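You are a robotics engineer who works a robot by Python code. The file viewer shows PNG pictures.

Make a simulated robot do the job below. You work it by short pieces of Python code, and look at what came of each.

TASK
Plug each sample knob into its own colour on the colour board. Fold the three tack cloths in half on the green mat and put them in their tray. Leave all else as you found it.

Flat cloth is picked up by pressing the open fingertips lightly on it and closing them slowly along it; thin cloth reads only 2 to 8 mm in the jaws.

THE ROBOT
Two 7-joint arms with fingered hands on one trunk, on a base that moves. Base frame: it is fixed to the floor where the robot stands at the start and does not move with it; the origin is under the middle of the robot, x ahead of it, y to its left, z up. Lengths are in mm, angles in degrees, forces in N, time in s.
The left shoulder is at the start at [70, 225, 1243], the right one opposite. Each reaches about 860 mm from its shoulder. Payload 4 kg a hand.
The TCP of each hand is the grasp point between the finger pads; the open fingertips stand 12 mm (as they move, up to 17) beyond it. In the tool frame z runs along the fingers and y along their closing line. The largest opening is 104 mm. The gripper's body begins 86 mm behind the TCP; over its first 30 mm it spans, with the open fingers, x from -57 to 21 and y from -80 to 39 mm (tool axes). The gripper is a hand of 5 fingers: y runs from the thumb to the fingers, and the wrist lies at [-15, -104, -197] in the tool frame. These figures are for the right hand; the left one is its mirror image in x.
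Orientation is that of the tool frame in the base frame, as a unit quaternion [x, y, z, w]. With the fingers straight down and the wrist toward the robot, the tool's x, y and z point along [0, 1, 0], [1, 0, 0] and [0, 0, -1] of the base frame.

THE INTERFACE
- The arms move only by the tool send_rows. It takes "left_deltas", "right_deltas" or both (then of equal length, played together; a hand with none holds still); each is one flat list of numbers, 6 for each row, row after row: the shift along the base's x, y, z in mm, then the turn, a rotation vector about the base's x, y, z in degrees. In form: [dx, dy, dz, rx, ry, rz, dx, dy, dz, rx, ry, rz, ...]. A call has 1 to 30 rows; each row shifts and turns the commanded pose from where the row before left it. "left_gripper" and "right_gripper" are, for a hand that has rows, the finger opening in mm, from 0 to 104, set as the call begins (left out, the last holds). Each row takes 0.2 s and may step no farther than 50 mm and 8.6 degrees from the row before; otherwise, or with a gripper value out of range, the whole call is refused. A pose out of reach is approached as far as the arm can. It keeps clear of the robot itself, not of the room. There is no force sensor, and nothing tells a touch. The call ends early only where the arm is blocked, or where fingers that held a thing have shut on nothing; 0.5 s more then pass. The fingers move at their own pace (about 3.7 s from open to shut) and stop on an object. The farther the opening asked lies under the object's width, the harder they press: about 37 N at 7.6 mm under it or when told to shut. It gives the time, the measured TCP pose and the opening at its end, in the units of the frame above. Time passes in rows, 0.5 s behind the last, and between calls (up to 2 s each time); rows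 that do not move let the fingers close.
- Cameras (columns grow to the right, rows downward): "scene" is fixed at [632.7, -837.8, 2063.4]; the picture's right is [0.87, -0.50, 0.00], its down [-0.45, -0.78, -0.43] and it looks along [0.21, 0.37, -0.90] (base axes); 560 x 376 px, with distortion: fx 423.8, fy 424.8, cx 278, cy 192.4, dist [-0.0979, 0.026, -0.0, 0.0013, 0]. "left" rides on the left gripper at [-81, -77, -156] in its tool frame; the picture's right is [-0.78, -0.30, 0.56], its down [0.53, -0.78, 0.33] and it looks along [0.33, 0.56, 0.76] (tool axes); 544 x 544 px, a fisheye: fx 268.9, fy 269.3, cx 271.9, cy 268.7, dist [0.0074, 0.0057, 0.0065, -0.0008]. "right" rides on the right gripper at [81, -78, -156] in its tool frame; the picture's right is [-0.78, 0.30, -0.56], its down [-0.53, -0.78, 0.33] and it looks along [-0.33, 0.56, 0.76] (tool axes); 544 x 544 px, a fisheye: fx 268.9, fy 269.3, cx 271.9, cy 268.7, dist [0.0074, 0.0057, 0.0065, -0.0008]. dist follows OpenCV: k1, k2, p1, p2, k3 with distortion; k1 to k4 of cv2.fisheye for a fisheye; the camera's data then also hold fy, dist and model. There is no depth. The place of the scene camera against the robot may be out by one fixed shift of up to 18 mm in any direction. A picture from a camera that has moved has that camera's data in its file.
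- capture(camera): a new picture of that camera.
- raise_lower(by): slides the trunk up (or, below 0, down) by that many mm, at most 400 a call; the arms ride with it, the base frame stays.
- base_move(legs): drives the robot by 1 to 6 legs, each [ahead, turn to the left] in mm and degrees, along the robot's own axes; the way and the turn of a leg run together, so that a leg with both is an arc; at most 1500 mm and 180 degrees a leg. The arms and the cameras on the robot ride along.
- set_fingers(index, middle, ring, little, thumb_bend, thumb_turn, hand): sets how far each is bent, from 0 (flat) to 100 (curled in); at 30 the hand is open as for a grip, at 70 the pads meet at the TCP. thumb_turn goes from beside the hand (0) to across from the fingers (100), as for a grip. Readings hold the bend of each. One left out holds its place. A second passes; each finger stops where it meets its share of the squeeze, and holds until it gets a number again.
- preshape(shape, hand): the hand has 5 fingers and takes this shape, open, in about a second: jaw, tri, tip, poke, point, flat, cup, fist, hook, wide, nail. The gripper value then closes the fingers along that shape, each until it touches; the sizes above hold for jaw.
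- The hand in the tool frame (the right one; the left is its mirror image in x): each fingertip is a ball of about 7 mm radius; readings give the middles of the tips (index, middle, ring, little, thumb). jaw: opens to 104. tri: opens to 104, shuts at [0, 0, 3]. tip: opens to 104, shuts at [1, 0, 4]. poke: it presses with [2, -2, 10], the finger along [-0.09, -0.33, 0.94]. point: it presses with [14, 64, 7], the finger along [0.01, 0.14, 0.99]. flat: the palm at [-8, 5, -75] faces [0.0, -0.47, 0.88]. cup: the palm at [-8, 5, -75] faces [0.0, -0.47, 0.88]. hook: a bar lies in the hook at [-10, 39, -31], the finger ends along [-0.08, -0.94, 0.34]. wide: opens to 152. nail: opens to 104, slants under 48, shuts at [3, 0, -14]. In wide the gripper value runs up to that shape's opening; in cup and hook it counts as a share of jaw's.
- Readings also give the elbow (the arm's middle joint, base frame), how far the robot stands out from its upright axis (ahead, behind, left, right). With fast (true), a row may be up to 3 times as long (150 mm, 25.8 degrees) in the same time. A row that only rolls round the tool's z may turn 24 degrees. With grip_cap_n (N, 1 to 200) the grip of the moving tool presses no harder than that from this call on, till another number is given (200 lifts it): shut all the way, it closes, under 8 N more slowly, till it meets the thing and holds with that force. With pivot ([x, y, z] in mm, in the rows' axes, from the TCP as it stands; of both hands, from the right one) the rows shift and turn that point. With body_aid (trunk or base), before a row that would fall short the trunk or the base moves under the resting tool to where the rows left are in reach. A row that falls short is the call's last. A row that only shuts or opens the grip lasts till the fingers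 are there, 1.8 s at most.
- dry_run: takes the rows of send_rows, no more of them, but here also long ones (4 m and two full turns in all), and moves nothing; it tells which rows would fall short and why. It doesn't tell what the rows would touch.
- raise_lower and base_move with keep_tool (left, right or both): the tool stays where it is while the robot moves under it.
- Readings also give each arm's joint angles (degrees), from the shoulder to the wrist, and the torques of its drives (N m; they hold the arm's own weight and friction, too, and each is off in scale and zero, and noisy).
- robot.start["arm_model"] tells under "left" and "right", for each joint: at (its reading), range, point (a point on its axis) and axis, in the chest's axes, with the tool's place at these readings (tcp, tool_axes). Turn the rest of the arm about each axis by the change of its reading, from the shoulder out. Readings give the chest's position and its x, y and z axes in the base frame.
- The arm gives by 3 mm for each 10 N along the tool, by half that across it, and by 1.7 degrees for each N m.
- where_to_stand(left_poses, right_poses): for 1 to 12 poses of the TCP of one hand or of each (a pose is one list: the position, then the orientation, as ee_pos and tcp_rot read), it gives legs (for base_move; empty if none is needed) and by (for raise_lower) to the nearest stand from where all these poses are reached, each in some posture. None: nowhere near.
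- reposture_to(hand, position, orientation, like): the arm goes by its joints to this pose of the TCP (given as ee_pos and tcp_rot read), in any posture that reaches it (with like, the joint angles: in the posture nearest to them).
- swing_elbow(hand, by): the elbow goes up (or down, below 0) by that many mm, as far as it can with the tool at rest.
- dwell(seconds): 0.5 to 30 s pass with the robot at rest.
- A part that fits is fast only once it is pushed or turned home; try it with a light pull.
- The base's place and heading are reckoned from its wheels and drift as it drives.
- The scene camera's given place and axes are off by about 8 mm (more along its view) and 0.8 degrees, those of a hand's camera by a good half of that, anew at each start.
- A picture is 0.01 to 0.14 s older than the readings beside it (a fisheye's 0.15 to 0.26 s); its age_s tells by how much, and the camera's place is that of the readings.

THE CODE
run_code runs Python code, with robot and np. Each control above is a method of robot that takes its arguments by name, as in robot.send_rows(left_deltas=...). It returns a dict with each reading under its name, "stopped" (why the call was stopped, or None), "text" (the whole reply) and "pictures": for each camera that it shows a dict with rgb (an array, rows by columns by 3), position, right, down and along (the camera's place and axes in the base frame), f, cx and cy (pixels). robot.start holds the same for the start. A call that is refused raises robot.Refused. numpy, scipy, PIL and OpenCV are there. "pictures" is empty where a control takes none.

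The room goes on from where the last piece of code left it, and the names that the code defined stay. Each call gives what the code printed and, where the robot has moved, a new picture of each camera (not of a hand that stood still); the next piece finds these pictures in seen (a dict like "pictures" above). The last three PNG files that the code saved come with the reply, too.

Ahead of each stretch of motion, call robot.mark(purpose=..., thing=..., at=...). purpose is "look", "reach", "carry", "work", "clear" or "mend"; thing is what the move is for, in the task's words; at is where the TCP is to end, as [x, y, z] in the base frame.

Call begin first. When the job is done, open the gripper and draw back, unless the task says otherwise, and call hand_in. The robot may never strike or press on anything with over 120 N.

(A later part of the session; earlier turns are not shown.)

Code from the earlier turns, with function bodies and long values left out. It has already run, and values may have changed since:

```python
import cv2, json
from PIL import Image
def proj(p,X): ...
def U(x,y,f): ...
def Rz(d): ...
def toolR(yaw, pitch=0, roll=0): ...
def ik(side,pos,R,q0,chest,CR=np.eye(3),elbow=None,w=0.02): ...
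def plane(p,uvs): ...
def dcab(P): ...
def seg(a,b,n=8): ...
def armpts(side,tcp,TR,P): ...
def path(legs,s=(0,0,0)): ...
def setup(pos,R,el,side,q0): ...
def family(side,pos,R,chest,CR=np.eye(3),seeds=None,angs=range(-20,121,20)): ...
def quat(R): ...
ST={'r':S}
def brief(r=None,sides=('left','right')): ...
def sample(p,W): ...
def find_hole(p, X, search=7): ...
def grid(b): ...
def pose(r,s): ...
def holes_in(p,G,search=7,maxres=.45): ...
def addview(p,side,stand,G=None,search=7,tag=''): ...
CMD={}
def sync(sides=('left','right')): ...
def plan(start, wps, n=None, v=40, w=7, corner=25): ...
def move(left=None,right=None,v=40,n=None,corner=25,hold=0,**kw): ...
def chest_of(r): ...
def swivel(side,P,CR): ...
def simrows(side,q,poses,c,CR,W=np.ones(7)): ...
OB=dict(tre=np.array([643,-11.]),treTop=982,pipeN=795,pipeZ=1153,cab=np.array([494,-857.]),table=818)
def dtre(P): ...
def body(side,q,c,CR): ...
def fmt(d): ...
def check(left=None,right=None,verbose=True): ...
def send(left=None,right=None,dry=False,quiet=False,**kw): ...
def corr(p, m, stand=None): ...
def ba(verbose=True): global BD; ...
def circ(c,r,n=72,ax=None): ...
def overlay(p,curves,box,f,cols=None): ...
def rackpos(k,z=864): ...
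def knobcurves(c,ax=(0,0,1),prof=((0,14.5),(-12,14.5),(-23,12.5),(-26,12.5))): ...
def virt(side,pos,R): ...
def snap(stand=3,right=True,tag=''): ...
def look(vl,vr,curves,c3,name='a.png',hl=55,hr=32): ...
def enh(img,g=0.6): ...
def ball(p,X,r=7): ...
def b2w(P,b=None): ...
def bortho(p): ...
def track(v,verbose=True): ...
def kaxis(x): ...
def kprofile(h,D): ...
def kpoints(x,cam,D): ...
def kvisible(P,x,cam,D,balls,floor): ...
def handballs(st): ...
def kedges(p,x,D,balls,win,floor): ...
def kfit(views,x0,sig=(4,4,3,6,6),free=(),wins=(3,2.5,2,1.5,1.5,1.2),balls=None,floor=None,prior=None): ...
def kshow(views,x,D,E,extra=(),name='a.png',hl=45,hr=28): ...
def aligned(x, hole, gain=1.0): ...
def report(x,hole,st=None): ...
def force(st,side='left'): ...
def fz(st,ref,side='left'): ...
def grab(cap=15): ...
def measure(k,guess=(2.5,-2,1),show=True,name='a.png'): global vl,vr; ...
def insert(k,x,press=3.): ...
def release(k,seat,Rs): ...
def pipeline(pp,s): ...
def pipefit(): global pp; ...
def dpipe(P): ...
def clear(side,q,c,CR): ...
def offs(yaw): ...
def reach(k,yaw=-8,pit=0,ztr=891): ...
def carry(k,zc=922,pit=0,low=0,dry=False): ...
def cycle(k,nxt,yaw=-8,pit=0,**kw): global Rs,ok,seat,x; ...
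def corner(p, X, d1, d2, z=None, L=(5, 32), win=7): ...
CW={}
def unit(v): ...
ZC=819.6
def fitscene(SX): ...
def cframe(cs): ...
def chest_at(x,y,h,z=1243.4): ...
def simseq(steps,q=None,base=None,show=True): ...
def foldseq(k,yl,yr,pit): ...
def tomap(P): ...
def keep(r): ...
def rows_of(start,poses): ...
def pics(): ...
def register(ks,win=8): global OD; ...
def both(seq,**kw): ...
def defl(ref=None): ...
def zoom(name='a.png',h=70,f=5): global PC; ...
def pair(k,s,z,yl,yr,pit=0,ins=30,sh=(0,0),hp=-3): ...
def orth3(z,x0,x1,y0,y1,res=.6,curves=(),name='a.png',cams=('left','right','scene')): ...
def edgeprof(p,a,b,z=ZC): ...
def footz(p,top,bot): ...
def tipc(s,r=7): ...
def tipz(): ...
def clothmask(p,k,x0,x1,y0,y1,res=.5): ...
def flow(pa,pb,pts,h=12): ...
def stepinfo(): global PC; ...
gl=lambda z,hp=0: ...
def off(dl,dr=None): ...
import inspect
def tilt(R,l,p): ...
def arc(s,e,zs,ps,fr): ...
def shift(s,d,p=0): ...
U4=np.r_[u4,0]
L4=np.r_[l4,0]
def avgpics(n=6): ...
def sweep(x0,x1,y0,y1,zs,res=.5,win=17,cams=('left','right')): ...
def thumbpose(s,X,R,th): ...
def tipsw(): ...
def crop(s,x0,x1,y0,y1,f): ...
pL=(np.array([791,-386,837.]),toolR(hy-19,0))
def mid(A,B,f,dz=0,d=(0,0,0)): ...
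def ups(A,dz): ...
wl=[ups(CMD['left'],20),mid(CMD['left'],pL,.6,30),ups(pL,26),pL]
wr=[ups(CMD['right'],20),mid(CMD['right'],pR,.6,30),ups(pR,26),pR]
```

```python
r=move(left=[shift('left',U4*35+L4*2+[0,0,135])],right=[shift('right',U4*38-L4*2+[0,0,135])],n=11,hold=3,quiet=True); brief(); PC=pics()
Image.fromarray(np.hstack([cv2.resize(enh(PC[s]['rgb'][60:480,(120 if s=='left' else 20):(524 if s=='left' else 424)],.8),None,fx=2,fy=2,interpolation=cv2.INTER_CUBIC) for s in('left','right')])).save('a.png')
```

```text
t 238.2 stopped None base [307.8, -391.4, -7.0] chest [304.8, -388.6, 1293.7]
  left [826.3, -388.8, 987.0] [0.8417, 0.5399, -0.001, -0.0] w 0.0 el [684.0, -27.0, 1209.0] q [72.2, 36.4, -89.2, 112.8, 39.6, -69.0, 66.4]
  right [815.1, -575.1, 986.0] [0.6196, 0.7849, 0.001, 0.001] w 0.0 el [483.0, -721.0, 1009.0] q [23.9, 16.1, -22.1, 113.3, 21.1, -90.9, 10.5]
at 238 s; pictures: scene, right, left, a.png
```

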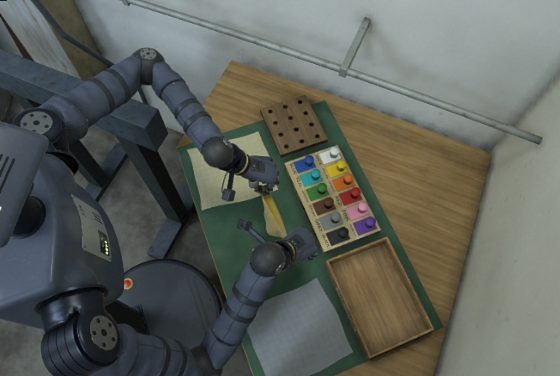

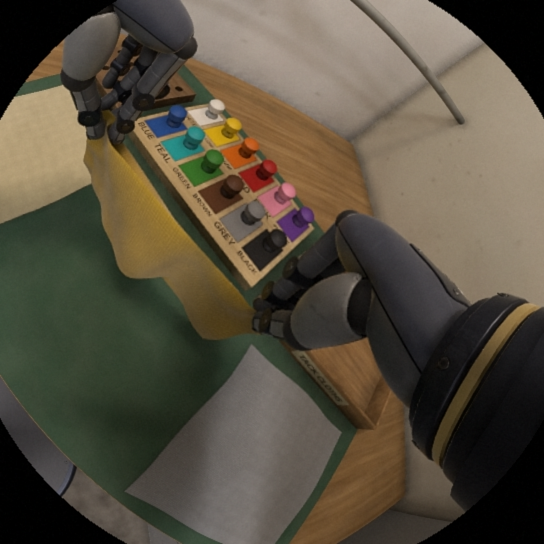

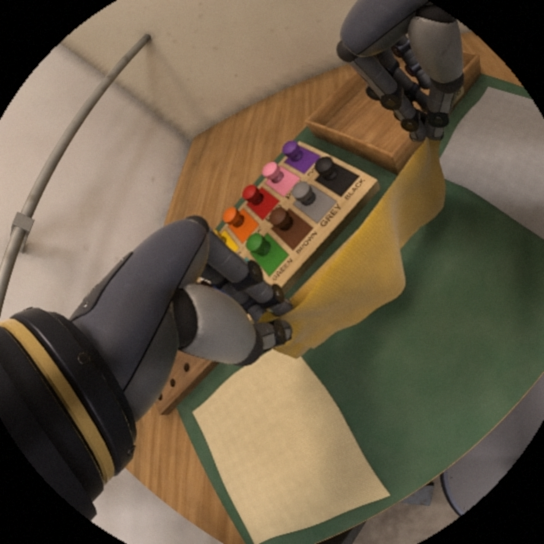

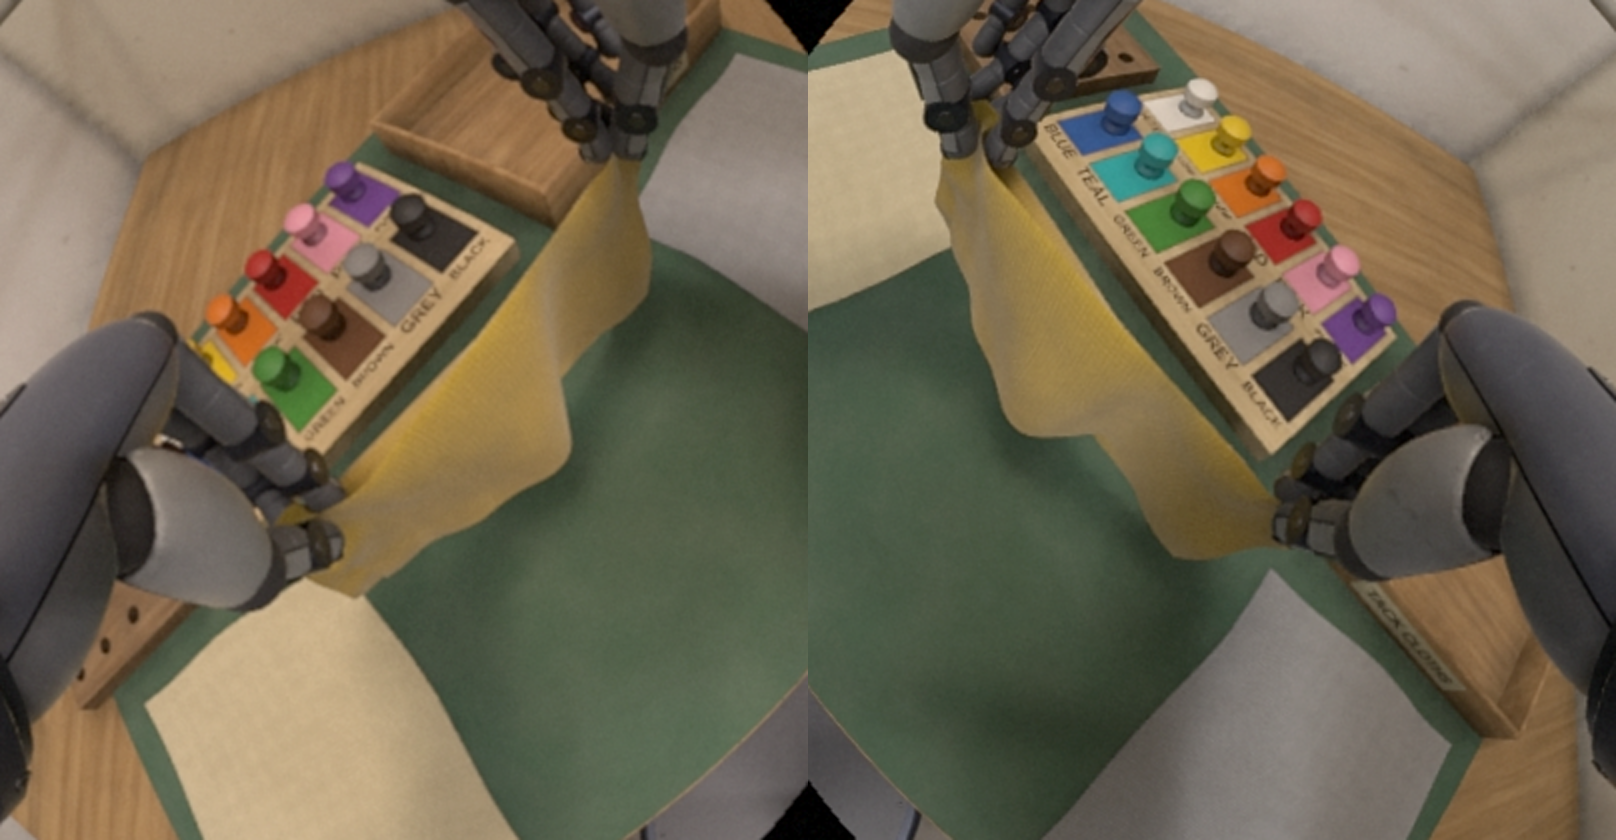

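```python
PC=avgpics(8)
A=cv2.resize(enh(PC['scene']['rgb'][160:280,230:330],.8),None,fx=8,fy=8,interpolation=cv2.INTER_CUBIC)
B=cv2.resize(enh(PC['left']['rgb'][250:370,240:380],.8),None,fx=8,fy=8,interpolation=cv2.INTER_CUBIC)
Image.fromarray(np.hstack([A,B])).save('a.png')
# vertical-plane views
def vert(p,P0,l,w=160,z0=810,z1=1010,res=.5):
    a=np.arange(w,-w,-res); z=np.arange(z1,z0,-res); Zz,Aa=np.meshgrid(z,a,indexing='ij')
    W=np.c_[P0[0]+Aa.ravel()*l[0],P0[1]+Aa.ravel()*l[1],Zz.ravel()]; uv=proj(p,W).astype(np.float32).reshape(*Zz.shape,2)
    im=cv2.remap(np.ascontiguousarray(p['rgb']),uv[...,0],uv[...,1],cv2.INTER_CUBIC)
    for zz in range(int(np.ceil(z0/20)*20),z1,20): r=int((z1-zz)/res); im[r,::4]=255; cv2.putText(im,str(zz),(2,r-2),0,.4,(255,255,0),1)
    return im
P0=(CMD['left'][0]+CMD['right'][0])/2; lv=unit((CMD['left'][0]-CMD['right'][0])[:2])
Image.fromarray(np.hstack([vert(PC[s],P0,lv) for s in('left','right')])).save('b.png')
```

```text
at 238 s; pictures: a.png, b.png
```

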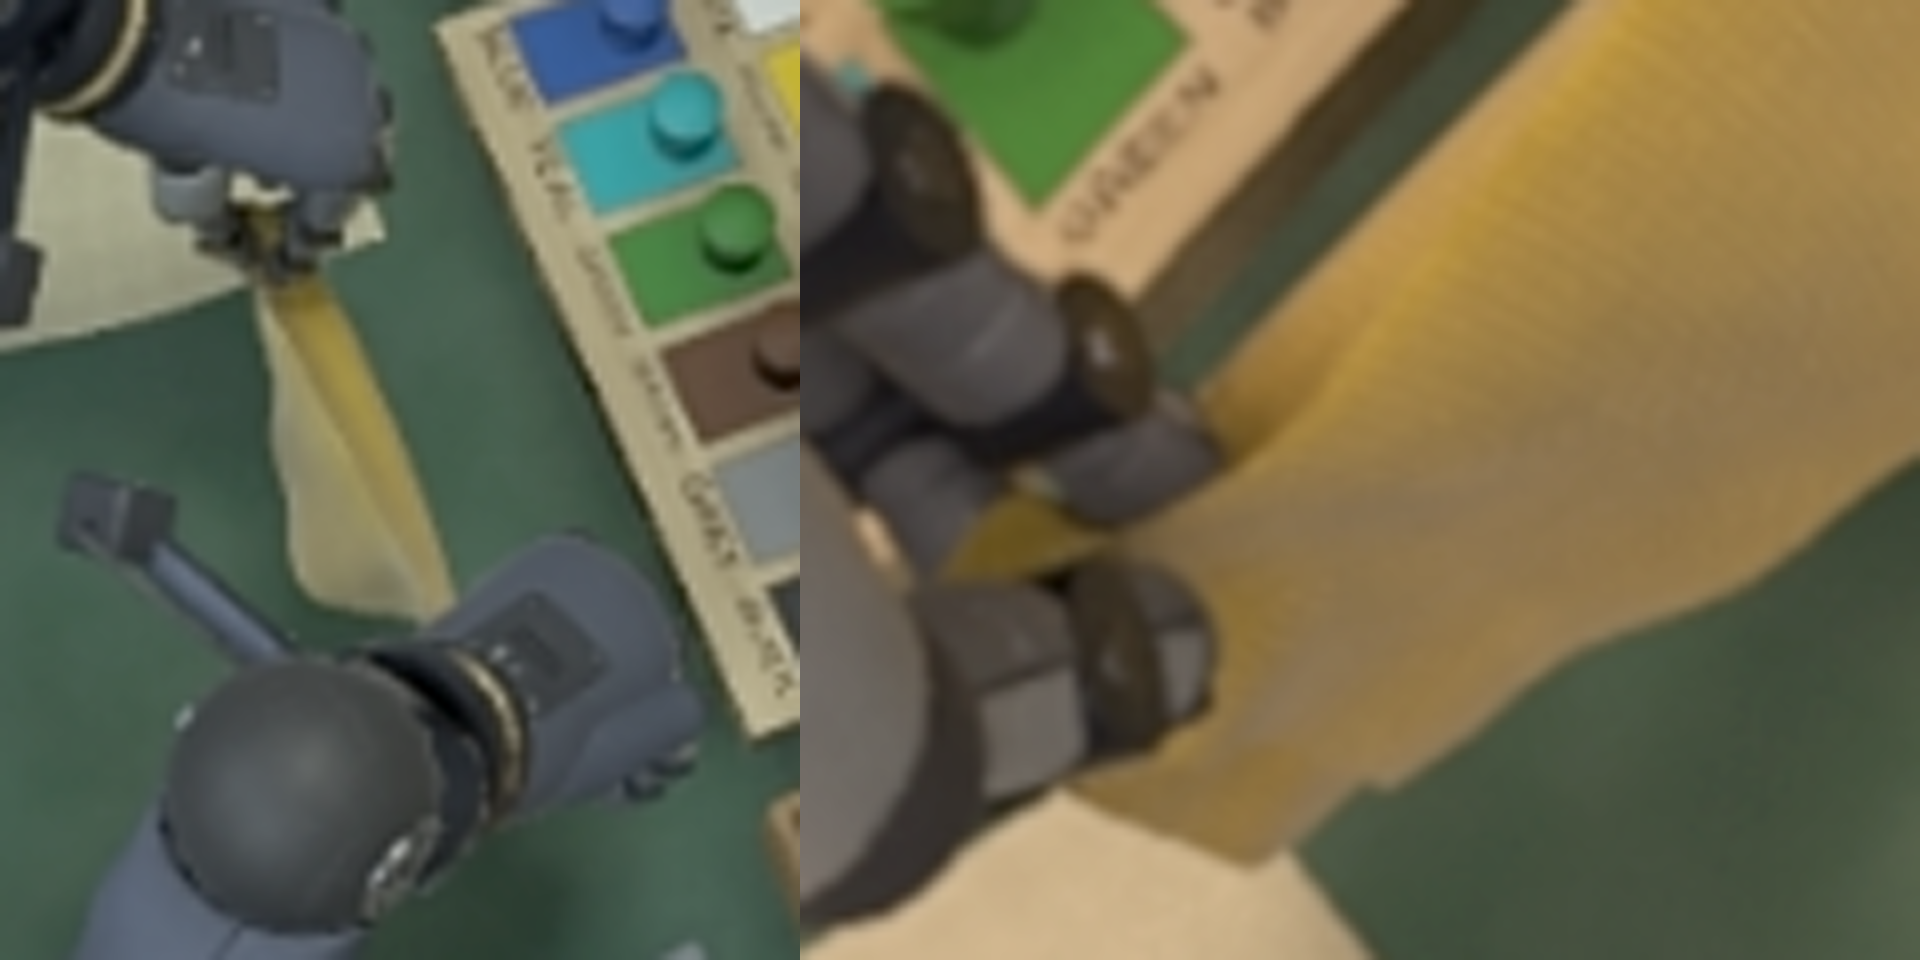

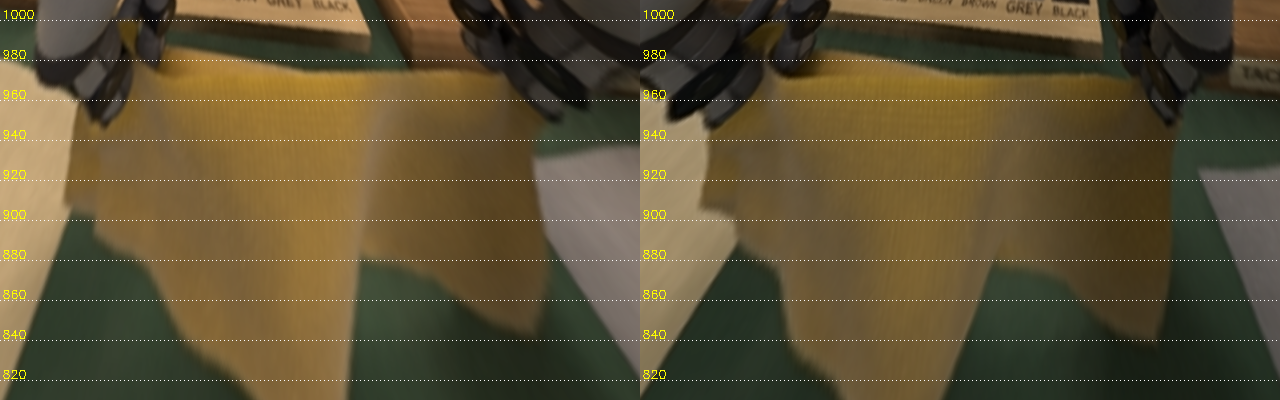

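```python
def laypath(s,prof,U=U4): 
    P,R=CMD[s]; return [(np.r_[(P+U*d)[:2],z],R) for d,z in prof]
prof=[(22,975),(15,958),(-18,936),(-62,903),(-102,868),(-128,848),(-140,844)]
wl=laypath('left',prof); wr=laypath('right',prof)
robot.mark(purpose='mend',thing='yellow tack cloth (lay it down folded on the mat)',at=[float(v) for v in wl[-1][0]])
r=move(left=wl,right=wr,v=18,corner=12,hold=2); brief(); zoom('b.png',h=110,f=3); orth3(ZC+3,620,960,-680,-300,res=.7,name='a.png')
```

```text
left tre 68 pipe 169 cab 417 wall 350 table 54 lim 23 | el [ 631.4  -21.2 1112.1] sw 77
right tre 443 pipe 395 cab 75 wall 384 table 54 lim 21 | el [ 300.7 -736.3  987.7] sw 25
arms 29
t 242.5 stopped None base [307.8, -391.4, -7.0] chest [304.8, -388.5, 1292.7]
  left [686.4, -378.7, 844.6] [0.8408, 0.5413, -0.001, -0.0] w 0.0 el [632.0, -20.0, 1112.0] q [50.3, 36.2, -101.0, 120.8, 6.6, -72.4, 84.0]
  right [675.3, -565.2, 844.2] [0.6196, 0.7849, 0.001, -0.001] w 0.0 el [302.0, -737.0, 987.0] q [-9.3, 23.0, -24.9, 123.0, 8.3, -67.6, 14.0]
at 243 s; pictures: scene, right, left, b.png, a.png
```

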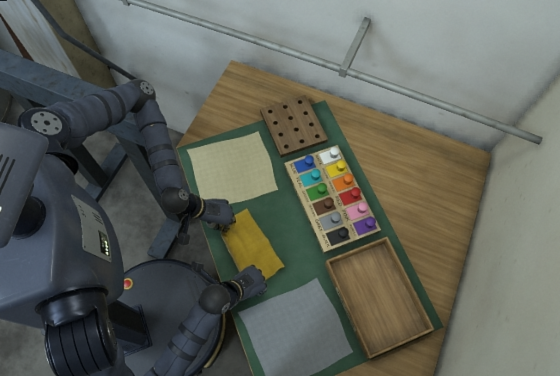

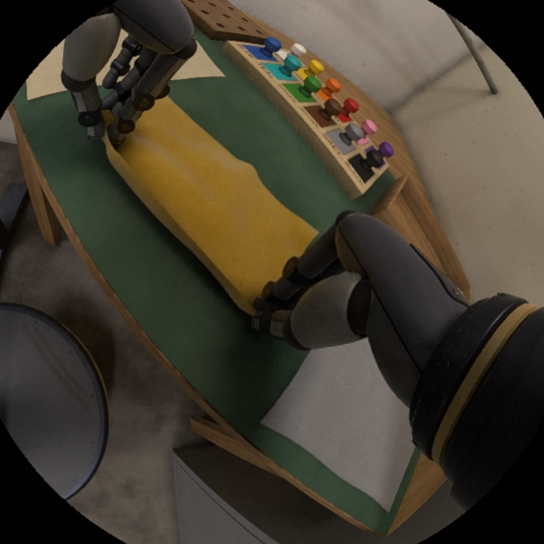

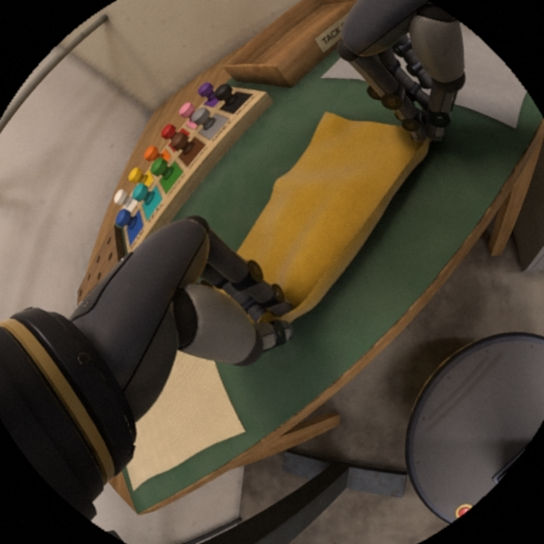

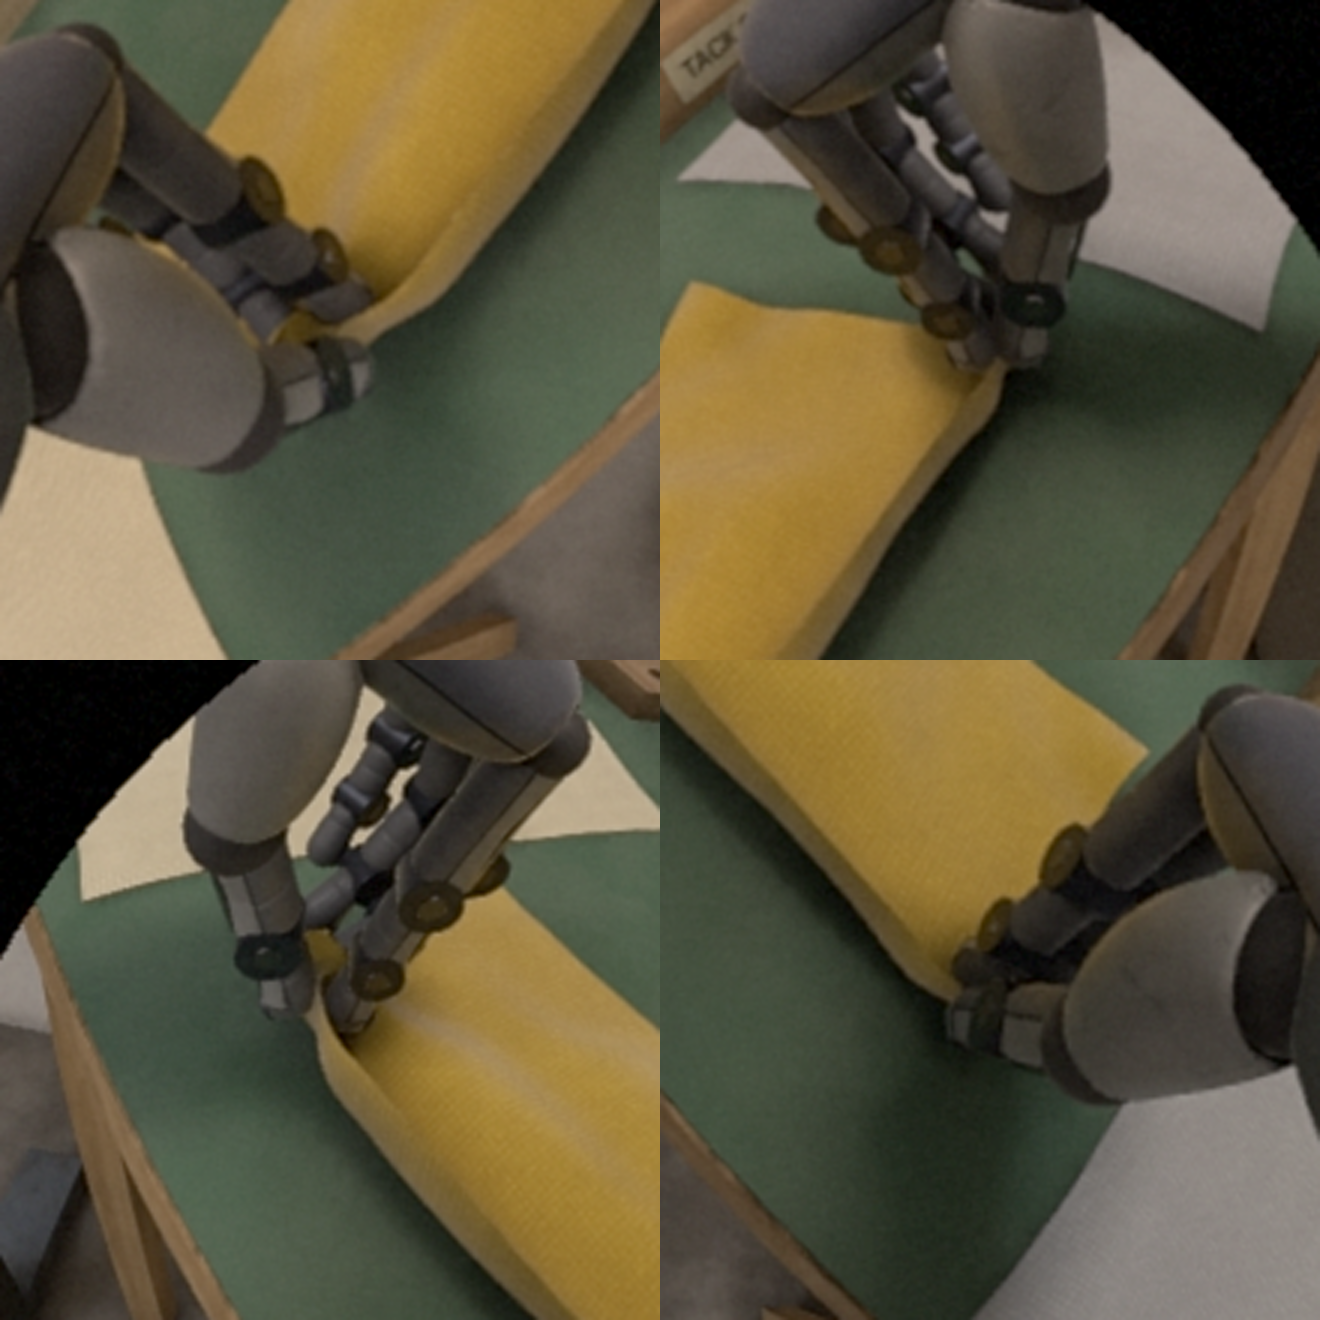

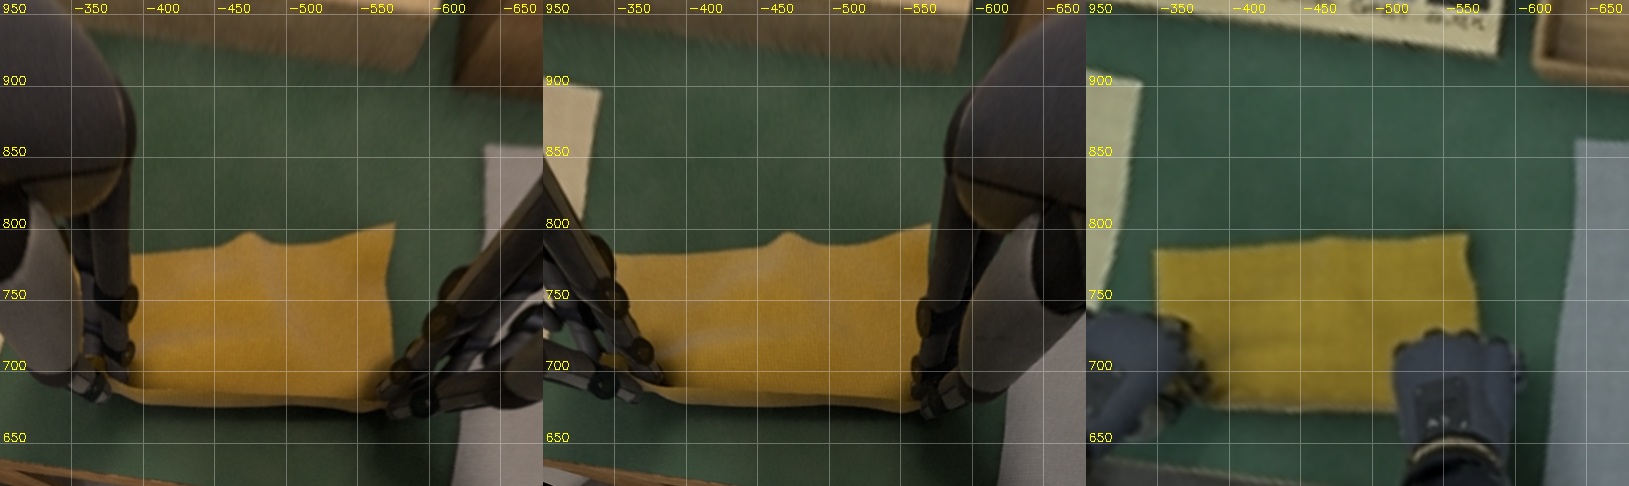

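```python
def cornerposes(k,s,toe,roll,w=76,trav=23,pit=0,a0=8,b0=13):
    cs=CW[k][:,:2]; u,l,h=cframe(cs); sg=1 if s=='left' else -1
    c0=cs[0] if s=='left' else cs[1]
    R=toolR(h-sg*toe,pit,roll); hd=unit(R[:2,1])
    th=np.r_[c0+u*a0-l*sg*b0,828.]
    A=(th-R@np.array([0,-(w/2+8),3.]),R); B=(th+np.r_[hd,0]*trav-R@np.array([0,-9,3.5]),R)
    return A,B,np.r_[u,0],np.r_[l,0]
def seqfold(k,tl,rl,tr,rr):
    AL,BL,U,L=cornerposes(k,'left',tl,rl); AR,BR,_,_=cornerposes(k,'right',tr,rr)
    o=lambda P,d:(P[0]+d,P[1])
    return [('above',ups(AL,40),ups(AR,40)),('start',AL,AR),('shut',BL,BR),('top',o(BL,U*95+L*8+[0,0,85]),o(BR,U*95-L*8+[0,0,85])),('end',o(BL,U*195+L*8+[0,0,14]),o(BR,U*195-L*8+[0,0,14]))]
for prm in [(10,15,35,0),(15,20,45,0),(5,10,35,0),(20,25,45,10),(10,15,35,15)]:
    print('cream',prm); simseq([('lift',ups(CMD['left'],70),ups(CMD['right'],50))]+seqfold('cream',*prm))
```

```text
cream (10, 15, 35, 0)
lift       l: tre 71 lim j4 14 j4 130 j6 -80 sw 77 wr [282, 101, -181] | r: cab 134 lim j4 14 j4 130 j6 -77 sw 25 wr [296, -183, -201] | arms 28
above      l: tre 54 lim j4 12 j4 122 j6 -47 sw 111 wr [300, 340, -227] | r: cab 149 lim j2 8 j4 93 j6 -76 sw -2 wr [304, 116, -224] | arms -2
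start      l: tre 29 lim j4 22 j4 117 j6 -45 sw 114 wr [300, 340, -267] | r: cab 219 lim j2 8 j4 87 j6 -69 sw -2 wr [304, 116, -264] | arms -1
shut       l: tre 22 lim j4 26 j4 118 j6 -45 sw 116 wr [286, 344, -267] | r: cab 219 lim j2 10 j4 90 j6 -70 sw -3 wr [292, 109, -264] | arms -1
top        l: tre 34 lim j4 26 j4 115 j6 -46 sw 104 wr [382, 343, -182] | r: cab 219 lim j2 7 j4 90 j6 -79 sw 3 wr [385, 92, -179] | arms 7
end        l: tre 105 lim j4 32 j4 86 j6 -36 sw 105 wr [481, 333, -253] | r: cab 216 lim j2 6 j4 60 j6 -59 sw 8 wr [485, 83, -250] | arms 20
cream (15, 20, 45, 0)
lift       l: tre 71 lim j4 14 j4 130 j6 -80 sw 77 wr [282, 101, -181] | r: cab 134 lim j4 14 j4 130 j6 -77 sw 25 wr [296, -183, -201] | arms 28
above      l: tre 54 lim j4 12 j4 124 j6 -49 sw 112 wr [292, 330, -231] | r: cab 147 lim j2 10 j4 93 j6 -74 sw 1 wr [312, 109, -224] | arms 6
start      l: tre 28 lim j4 21 j4 118 j6 -48 sw 115 wr [292, 330, -271] | r: cab 219 lim j2 10 j4 88 j6 -67 sw 1 wr [312, 109, -264] | arms 10
shut       l: tre 24 lim j4 25 j4 119 j6 -48 sw 117 wr [279, 335, -271] | r: cab 219 lim j2 11 j4 91 j6 -68 sw 1 wr [301, 100, -264] | arms 11
top        l: tre 34 lim j4 25 j4 116 j6 -47 sw 104 wr [375, 334, -186] | r: cab 217 lim j2 10 j4 90 j6 -78 sw 7 wr [395, 83, -179] | arms 21
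end        l: tre 103 lim j4 31 j4 88 j6 -37 sw 105 wr [474, 324, -257] | r: cab 213 lim j2 8 j4 59 j6 -57 sw 12 wr [494, 74, -250] | arms 33
cream (5, 10, 35, 0)
lift       l: tre 71 lim j4 14 j4 130 j6 -80 sw 77 wr [282, 101, -181] | r: cab 134 lim j4 14 j4 130 j6 -77 sw 25 wr [296, -183, -201] | arms 28
above      l: tre 51 lim j4 12 j4 121 j6 -44 sw 112 wr [305, 352, -225] | r: cab 149 lim j2 8 j4 93 j6 -76 sw -2 wr [304, 116, -224] | arms 5
start      l: tre 29 lim j4 23 j4 115 j6 -42 sw 114 wr [305, 352, -265] | r: cab 219 lim j2 8 j4 87 j6 -69 sw -2 wr [304, 116, -264] | arms 6
shut       l: tre 20 lim j4 27 j4 117 j6 -42 sw 116 wr [291, 354, -264] | r: cab 219 lim j2 10 j4 90 j6 -70 sw -3 wr [292, 109, -264] | arms 7
top        l: tre 32 lim j4 27 j4 113 j6 -45 sw 103 wr [387, 353, -179] | r: cab 219 lim j2 7 j4 90 j6 -79 sw 3 wr [385, 92, -179] | arms 14
end        l: tre 105 lim j4 34 j4 85 j6 -35 sw 104 wr [486, 344, -250] | r: cab 216 lim j2 6 j4 60 j6 -59 sw 8 wr [485, 83, -250] | arms 26
cream (20, 25, 45, 10)
lift       l: tre 71 lim j4 14 j4 130 j6 -80 sw 77 wr [282, 101, -181] | r: cab 134 lim j4 14 j4 130 j6 -77 sw 25 wr [296, -183, -201] | arms 28
above      l: tre 53 lim j4 12 j4 125 j6 -51 sw 113 wr [283, 322, -237] | r: cab 146 lim j2 12 j4 94 j6 -71 sw 1 wr [334, 83, -230] | arms 21
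start      l: tre 27 lim j4 20 j4 118 j6 -50 sw 115 wr [283, 322, -277] | r: cab 219 lim j2 12 j4 88 j6 -64 sw 1 wr [334, 83, -270] | arms 41
shut       l: tre 23 lim j4 24 j4 120 j6 -50 sw 118 wr [270, 328, -276] | r: cab 219 lim j2 13 j4 92 j6 -65 sw 1 wr [323, 74, -269] | arms 42
top        l: tre 31 lim j4 24 j4 118 j6 -48 sw 105 wr [365, 327, -191] | r: cab 214 lim j2 12 j4 89 j6 -76 sw 7 wr [417, 57, -184] | arms 53
end        l: tre 100 lim j4 29 j4 89 j6 -38 sw 106 wr [465, 317, -262] | r: cab 210 lim j2 9 j4 57 j6 -56 sw 11 wr [516, 47, -255] | arms 64
cream (10, 15, 35, 15)
lift       l: tre 71 lim j4 14 j4 130 j6 -80 sw 77 wr [282, 101, -181] | r: cab 134 lim j4 14 j4 130 j6 -77 sw 25 wr [296, -183, -201] | arms 28
above      l: tre 54 lim j4 12 j4 122 j6 -47 sw 111 wr [300, 340, -227] | r: cab 148 lim j2 11 j4 96 j6 -69 sw -3 wr [329, 72, -235] | arms 26
start      l: tre 29 lim j4 22 j4 117 j6 -45 sw 114 wr [300, 340, -267] | r: cab 219 lim j2 12 j4 90 j6 -62 sw -3 wr [329, 72, -275] | arms 35
shut       l: tre 22 lim j4 26 j4 118 j6 -45 sw 116 wr [286, 344, -267] | r: cab 219 lim j2 13 j4 93 j6 -63 sw -4 wr [317, 65, -275] | arms 36
top        l: tre 34 lim j4 26 j4 115 j6 -46 sw 104 wr [382, 343, -182] | r: cab 217 lim j2 11 j4 91 j6 -75 sw 3 wr [411, 48, -190] | arms 46
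end        l: tre 105 lim j4 32 j4 86 j6 -36 sw 105 wr [481, 333, -253] | r: cab 211 lim j2 9 j4 60 j6 -55 sw 7 wr [510, 38, -261] | arms 59
at 243 s; pictures: none, as the robot has not moved
```

```python
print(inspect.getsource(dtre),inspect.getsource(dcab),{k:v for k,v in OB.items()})
c,CR=chest_of(ST['r'])
for prm in [(10,15,35,10),(0,15,35,10),(0,25,35,10),(10,30,35,10),(-10,15,35,10)]:
    q=simseq([('lift',ups(CMD['left'],70),ups(CMD['right'],50))]+seqfold('cream',*prm)[:3],show=False)
    p,r_,P=body('left',q['left'],c,CR); d=dtre(p)-r_; i=d.argmin(); print(prm,i,p[i].round(),d[i].round(),'el',P[3].round(),'wr',P[5].round(),d[12:].round().astype(int).tolist())
for prm in [(35,-10,10,-15),(35,-10,0,-15),(35,-15,10,-25),(35,0,15,-20)]:
    print('grey',prm); simseq([('lift',ups(CMD['left'],50),ups(CMD['right'],50))]+seqfold('grey',*prm))
```

```text
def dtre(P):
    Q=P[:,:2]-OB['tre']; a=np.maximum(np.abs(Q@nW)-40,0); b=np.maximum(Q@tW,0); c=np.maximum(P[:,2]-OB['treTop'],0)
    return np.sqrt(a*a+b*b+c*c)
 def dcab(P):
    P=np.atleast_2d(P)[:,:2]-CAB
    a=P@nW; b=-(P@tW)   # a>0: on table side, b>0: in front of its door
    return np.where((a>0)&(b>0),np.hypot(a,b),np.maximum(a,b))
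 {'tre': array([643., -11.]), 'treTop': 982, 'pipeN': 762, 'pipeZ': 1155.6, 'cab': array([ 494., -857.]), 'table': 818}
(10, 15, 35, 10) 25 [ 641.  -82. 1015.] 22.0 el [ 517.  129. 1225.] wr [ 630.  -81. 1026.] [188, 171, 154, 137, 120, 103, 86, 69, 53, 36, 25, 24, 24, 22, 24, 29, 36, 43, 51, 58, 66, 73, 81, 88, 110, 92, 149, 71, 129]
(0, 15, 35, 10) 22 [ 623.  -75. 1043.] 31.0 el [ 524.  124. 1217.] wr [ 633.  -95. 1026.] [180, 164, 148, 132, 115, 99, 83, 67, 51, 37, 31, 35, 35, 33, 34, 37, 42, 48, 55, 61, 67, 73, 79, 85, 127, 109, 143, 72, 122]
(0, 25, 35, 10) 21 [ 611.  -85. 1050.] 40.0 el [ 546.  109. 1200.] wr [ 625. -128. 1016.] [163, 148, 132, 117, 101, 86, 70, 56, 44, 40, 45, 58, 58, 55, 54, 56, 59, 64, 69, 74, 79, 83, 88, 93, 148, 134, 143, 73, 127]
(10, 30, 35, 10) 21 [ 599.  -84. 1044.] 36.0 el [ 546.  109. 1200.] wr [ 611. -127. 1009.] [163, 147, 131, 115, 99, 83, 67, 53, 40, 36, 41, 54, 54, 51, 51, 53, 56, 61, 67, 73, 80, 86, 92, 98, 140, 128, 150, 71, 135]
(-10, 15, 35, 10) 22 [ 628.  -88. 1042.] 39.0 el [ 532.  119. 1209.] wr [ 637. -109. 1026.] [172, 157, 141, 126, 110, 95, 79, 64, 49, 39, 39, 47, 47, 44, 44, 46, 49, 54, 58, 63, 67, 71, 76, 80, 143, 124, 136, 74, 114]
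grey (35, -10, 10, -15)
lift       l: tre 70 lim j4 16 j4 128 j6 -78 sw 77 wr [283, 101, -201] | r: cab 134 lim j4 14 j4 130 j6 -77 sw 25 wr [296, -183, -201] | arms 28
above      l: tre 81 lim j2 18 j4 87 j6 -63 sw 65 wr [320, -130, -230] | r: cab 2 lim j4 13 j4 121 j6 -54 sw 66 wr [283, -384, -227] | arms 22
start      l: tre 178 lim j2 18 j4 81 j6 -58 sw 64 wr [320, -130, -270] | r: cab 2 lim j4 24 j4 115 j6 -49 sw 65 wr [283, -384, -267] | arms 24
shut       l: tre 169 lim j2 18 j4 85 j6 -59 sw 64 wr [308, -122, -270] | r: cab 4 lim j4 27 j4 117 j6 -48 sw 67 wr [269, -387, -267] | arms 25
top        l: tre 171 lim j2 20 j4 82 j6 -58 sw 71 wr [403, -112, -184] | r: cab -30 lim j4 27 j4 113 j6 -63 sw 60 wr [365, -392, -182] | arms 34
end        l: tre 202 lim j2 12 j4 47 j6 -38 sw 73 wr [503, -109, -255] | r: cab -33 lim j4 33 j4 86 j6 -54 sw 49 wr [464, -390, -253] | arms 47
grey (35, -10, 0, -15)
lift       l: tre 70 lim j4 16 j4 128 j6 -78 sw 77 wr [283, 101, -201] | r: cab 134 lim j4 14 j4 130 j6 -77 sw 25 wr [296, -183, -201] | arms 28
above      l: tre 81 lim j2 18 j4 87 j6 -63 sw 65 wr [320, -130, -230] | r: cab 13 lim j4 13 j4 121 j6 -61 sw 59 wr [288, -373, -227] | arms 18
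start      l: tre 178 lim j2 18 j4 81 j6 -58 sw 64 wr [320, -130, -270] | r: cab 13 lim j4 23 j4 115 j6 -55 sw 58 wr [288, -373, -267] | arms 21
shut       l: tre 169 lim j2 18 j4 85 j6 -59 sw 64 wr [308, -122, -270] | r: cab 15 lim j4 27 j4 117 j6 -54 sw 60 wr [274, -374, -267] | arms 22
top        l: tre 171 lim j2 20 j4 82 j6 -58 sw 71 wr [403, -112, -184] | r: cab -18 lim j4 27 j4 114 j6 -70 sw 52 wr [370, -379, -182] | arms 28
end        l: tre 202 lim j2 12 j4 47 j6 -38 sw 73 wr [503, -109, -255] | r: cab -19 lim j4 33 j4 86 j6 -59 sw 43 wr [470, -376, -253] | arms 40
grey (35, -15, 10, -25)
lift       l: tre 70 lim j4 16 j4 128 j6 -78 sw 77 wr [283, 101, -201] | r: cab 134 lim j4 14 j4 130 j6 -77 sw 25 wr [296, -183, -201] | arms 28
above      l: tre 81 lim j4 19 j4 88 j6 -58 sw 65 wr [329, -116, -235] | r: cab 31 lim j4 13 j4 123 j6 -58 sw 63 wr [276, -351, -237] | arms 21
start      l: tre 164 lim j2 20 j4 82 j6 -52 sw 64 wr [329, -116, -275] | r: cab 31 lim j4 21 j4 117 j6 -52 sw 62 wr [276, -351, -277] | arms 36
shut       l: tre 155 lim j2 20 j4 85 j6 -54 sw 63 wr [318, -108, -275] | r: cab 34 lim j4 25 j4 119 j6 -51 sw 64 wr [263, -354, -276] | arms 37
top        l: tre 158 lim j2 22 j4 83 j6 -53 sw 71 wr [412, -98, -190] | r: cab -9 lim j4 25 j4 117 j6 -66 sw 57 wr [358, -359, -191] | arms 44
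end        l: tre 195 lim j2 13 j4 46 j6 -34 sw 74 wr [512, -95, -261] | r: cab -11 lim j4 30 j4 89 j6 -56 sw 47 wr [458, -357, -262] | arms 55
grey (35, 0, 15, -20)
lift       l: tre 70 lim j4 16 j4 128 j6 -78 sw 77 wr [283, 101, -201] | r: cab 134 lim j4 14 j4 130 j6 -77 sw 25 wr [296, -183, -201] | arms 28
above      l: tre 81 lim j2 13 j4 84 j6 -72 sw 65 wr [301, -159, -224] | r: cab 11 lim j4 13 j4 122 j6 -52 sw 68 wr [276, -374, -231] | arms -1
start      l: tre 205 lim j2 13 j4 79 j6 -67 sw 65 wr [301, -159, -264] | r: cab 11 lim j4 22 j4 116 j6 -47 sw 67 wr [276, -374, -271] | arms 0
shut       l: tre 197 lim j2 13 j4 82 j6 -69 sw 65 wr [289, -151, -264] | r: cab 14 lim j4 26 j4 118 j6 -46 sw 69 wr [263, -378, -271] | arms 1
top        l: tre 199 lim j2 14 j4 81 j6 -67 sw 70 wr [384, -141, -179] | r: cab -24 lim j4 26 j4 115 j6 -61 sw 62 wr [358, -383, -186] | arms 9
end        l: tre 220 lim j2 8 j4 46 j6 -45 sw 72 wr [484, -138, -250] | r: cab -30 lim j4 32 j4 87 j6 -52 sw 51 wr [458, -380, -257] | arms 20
at 243 s; pictures: none, as the robot has not moved
```

```python
for prm in [(5,22,35,10),(5,22,30,15),(5,22,45,5),(10,25,35,12)]:
    print('cream',prm); q=simseq([('lift',ups(CMD['left'],50),ups(CMD['right'],50))]+seqfold('cream',*prm))
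def hold_to(q,b0,b1):
    return None
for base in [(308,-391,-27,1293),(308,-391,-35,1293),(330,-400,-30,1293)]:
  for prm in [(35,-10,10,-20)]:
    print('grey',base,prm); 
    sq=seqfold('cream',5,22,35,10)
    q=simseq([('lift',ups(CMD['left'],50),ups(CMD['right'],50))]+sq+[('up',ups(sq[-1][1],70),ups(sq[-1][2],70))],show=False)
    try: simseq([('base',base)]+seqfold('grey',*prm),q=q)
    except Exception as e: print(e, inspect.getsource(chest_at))
```

```text
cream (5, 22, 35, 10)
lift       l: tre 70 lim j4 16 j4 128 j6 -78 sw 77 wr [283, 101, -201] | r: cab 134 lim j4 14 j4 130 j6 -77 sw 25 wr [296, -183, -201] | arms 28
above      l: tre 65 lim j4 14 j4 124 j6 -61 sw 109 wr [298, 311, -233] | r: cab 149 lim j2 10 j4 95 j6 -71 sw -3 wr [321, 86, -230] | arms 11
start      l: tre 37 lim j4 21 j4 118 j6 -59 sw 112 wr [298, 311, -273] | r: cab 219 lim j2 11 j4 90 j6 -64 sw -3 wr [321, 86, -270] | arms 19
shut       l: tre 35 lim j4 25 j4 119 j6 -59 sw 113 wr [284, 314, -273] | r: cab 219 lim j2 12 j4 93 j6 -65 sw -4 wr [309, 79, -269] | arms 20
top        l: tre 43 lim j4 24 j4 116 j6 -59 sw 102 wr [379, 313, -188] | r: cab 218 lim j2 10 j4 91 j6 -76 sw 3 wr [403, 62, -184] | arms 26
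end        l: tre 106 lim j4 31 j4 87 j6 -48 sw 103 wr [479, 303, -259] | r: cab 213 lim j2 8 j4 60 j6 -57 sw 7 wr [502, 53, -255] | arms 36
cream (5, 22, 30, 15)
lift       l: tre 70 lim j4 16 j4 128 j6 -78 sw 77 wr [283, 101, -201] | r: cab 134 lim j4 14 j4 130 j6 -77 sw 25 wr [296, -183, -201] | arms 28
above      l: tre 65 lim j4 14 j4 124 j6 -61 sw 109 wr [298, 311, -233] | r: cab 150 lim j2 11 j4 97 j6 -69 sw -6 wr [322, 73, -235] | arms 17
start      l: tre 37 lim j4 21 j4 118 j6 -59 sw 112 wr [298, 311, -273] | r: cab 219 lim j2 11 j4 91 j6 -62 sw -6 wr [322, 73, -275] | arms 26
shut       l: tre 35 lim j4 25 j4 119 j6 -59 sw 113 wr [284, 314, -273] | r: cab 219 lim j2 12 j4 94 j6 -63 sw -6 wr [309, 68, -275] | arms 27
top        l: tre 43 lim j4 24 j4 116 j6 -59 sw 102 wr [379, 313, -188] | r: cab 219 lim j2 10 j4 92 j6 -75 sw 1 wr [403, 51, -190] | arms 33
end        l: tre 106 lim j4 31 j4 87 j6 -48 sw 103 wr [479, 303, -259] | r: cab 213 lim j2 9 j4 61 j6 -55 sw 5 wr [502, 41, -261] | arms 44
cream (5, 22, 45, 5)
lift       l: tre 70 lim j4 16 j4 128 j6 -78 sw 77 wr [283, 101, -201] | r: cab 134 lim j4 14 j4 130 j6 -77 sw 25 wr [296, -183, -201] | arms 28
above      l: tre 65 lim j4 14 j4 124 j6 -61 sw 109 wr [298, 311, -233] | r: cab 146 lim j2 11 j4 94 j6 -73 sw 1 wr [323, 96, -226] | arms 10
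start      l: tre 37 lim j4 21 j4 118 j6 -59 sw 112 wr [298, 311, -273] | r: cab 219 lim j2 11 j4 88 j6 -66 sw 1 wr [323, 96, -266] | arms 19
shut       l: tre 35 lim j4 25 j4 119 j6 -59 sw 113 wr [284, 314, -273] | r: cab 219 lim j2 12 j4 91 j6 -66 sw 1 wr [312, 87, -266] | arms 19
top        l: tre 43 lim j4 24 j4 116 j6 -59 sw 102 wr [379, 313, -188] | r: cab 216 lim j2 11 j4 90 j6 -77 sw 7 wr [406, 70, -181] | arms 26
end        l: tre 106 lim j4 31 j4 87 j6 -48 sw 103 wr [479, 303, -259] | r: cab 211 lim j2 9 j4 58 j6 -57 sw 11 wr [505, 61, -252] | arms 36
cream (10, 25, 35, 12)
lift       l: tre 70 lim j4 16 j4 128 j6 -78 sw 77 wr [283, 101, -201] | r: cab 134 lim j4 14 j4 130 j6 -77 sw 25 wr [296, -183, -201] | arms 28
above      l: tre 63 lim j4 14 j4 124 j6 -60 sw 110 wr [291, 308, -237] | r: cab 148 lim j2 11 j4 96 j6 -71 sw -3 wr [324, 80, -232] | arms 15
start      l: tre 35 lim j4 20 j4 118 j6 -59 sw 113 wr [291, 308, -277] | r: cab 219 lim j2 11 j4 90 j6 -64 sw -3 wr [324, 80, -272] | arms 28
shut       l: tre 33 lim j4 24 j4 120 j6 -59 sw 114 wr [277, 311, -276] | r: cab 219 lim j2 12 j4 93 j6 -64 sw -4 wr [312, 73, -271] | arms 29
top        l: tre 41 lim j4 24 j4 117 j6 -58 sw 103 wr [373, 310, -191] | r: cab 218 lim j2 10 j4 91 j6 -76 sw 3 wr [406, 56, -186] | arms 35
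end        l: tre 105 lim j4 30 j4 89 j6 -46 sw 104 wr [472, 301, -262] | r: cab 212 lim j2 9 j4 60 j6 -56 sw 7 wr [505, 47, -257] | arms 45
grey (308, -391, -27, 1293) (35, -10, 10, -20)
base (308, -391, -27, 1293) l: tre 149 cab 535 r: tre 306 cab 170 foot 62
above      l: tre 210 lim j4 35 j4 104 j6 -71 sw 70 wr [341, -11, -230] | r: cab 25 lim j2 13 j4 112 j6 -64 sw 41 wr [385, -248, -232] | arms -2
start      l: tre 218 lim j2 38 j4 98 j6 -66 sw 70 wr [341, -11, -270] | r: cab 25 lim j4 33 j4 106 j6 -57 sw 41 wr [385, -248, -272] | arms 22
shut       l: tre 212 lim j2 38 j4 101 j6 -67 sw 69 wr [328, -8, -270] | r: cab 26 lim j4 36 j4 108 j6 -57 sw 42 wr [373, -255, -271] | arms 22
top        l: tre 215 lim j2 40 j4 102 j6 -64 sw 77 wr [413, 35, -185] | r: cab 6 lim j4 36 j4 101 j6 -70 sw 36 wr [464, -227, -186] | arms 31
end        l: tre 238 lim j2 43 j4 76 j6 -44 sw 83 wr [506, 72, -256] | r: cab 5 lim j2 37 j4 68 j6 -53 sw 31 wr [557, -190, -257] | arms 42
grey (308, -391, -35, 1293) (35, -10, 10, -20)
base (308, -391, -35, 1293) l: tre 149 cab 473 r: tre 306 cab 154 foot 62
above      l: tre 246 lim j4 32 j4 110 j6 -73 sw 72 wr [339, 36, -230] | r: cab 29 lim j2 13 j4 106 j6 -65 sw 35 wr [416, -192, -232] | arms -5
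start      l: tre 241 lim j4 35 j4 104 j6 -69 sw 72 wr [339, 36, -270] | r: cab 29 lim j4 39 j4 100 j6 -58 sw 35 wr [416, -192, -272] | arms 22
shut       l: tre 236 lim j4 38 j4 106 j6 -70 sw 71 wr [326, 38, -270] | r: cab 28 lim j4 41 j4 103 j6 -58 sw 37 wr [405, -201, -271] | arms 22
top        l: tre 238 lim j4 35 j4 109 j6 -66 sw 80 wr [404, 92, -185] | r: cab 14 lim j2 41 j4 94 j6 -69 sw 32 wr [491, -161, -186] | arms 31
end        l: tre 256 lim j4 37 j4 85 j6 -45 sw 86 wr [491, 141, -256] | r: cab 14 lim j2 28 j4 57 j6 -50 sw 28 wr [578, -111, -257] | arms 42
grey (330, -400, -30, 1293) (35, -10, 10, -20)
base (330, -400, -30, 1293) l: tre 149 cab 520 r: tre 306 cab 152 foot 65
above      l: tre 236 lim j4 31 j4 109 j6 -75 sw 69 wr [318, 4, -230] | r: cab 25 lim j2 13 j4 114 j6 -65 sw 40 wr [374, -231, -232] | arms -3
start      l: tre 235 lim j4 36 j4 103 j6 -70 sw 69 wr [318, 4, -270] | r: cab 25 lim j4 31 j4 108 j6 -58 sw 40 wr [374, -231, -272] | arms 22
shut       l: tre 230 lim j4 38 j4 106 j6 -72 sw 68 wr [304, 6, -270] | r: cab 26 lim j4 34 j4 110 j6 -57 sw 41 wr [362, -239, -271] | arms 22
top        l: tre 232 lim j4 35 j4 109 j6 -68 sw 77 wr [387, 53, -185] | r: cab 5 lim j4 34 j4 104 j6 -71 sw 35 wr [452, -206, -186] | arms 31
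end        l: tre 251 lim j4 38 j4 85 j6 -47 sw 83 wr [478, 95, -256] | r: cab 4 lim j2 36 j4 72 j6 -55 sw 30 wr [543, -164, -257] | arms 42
at 243 s; pictures: none, as the robot has not moved
```

```python
a=shift('left',[0,0,-3]); b=shift('right',[0,0,-3])
a2=shift('left',[12,14,48]); b2=shift('right',[12,10,48])
robot.mark(purpose='clear',thing='yellow tack cloth',at=[float(v) for v in a2[0]])
Lp=[a]*4+plan(a,[ups(a,25),a2],4); Rp=[b]*4+plan(b,[ups(b,25),b2],4)
r=send(Lp+[Lp[-1]],Rp+[Rp[-1]],lg=80,rg=80,quiet=True); brief(); zoom('b.png',h=110,f=3); orth3(ZC+3,620,960,-680,-300,res=.7,name='a.png')
```

```text
t 244.5 stopped None base [307.8, -391.4, -7.0] chest [305.0, -388.3, 1292.6]
  left [698.6, -364.1, 893.0] [0.8417, 0.5399, -0.002, -0.001] w 80.6 el [639.0, -1.0, 1141.0] q [55.5, 40.4, -98.2, 127.4, 13.7, -74.6, 81.0]
  right [686.9, -555.6, 892.0] [0.6196, 0.7849, 0.001, -0.001] w 79.6 el [331.0, -730.0, 981.0] q [-3.9, 21.1, -25.2, 128.1, 9.5, -78.0, 14.5]
at 245 s; pictures: scene, right, left, b.png, a.png
```

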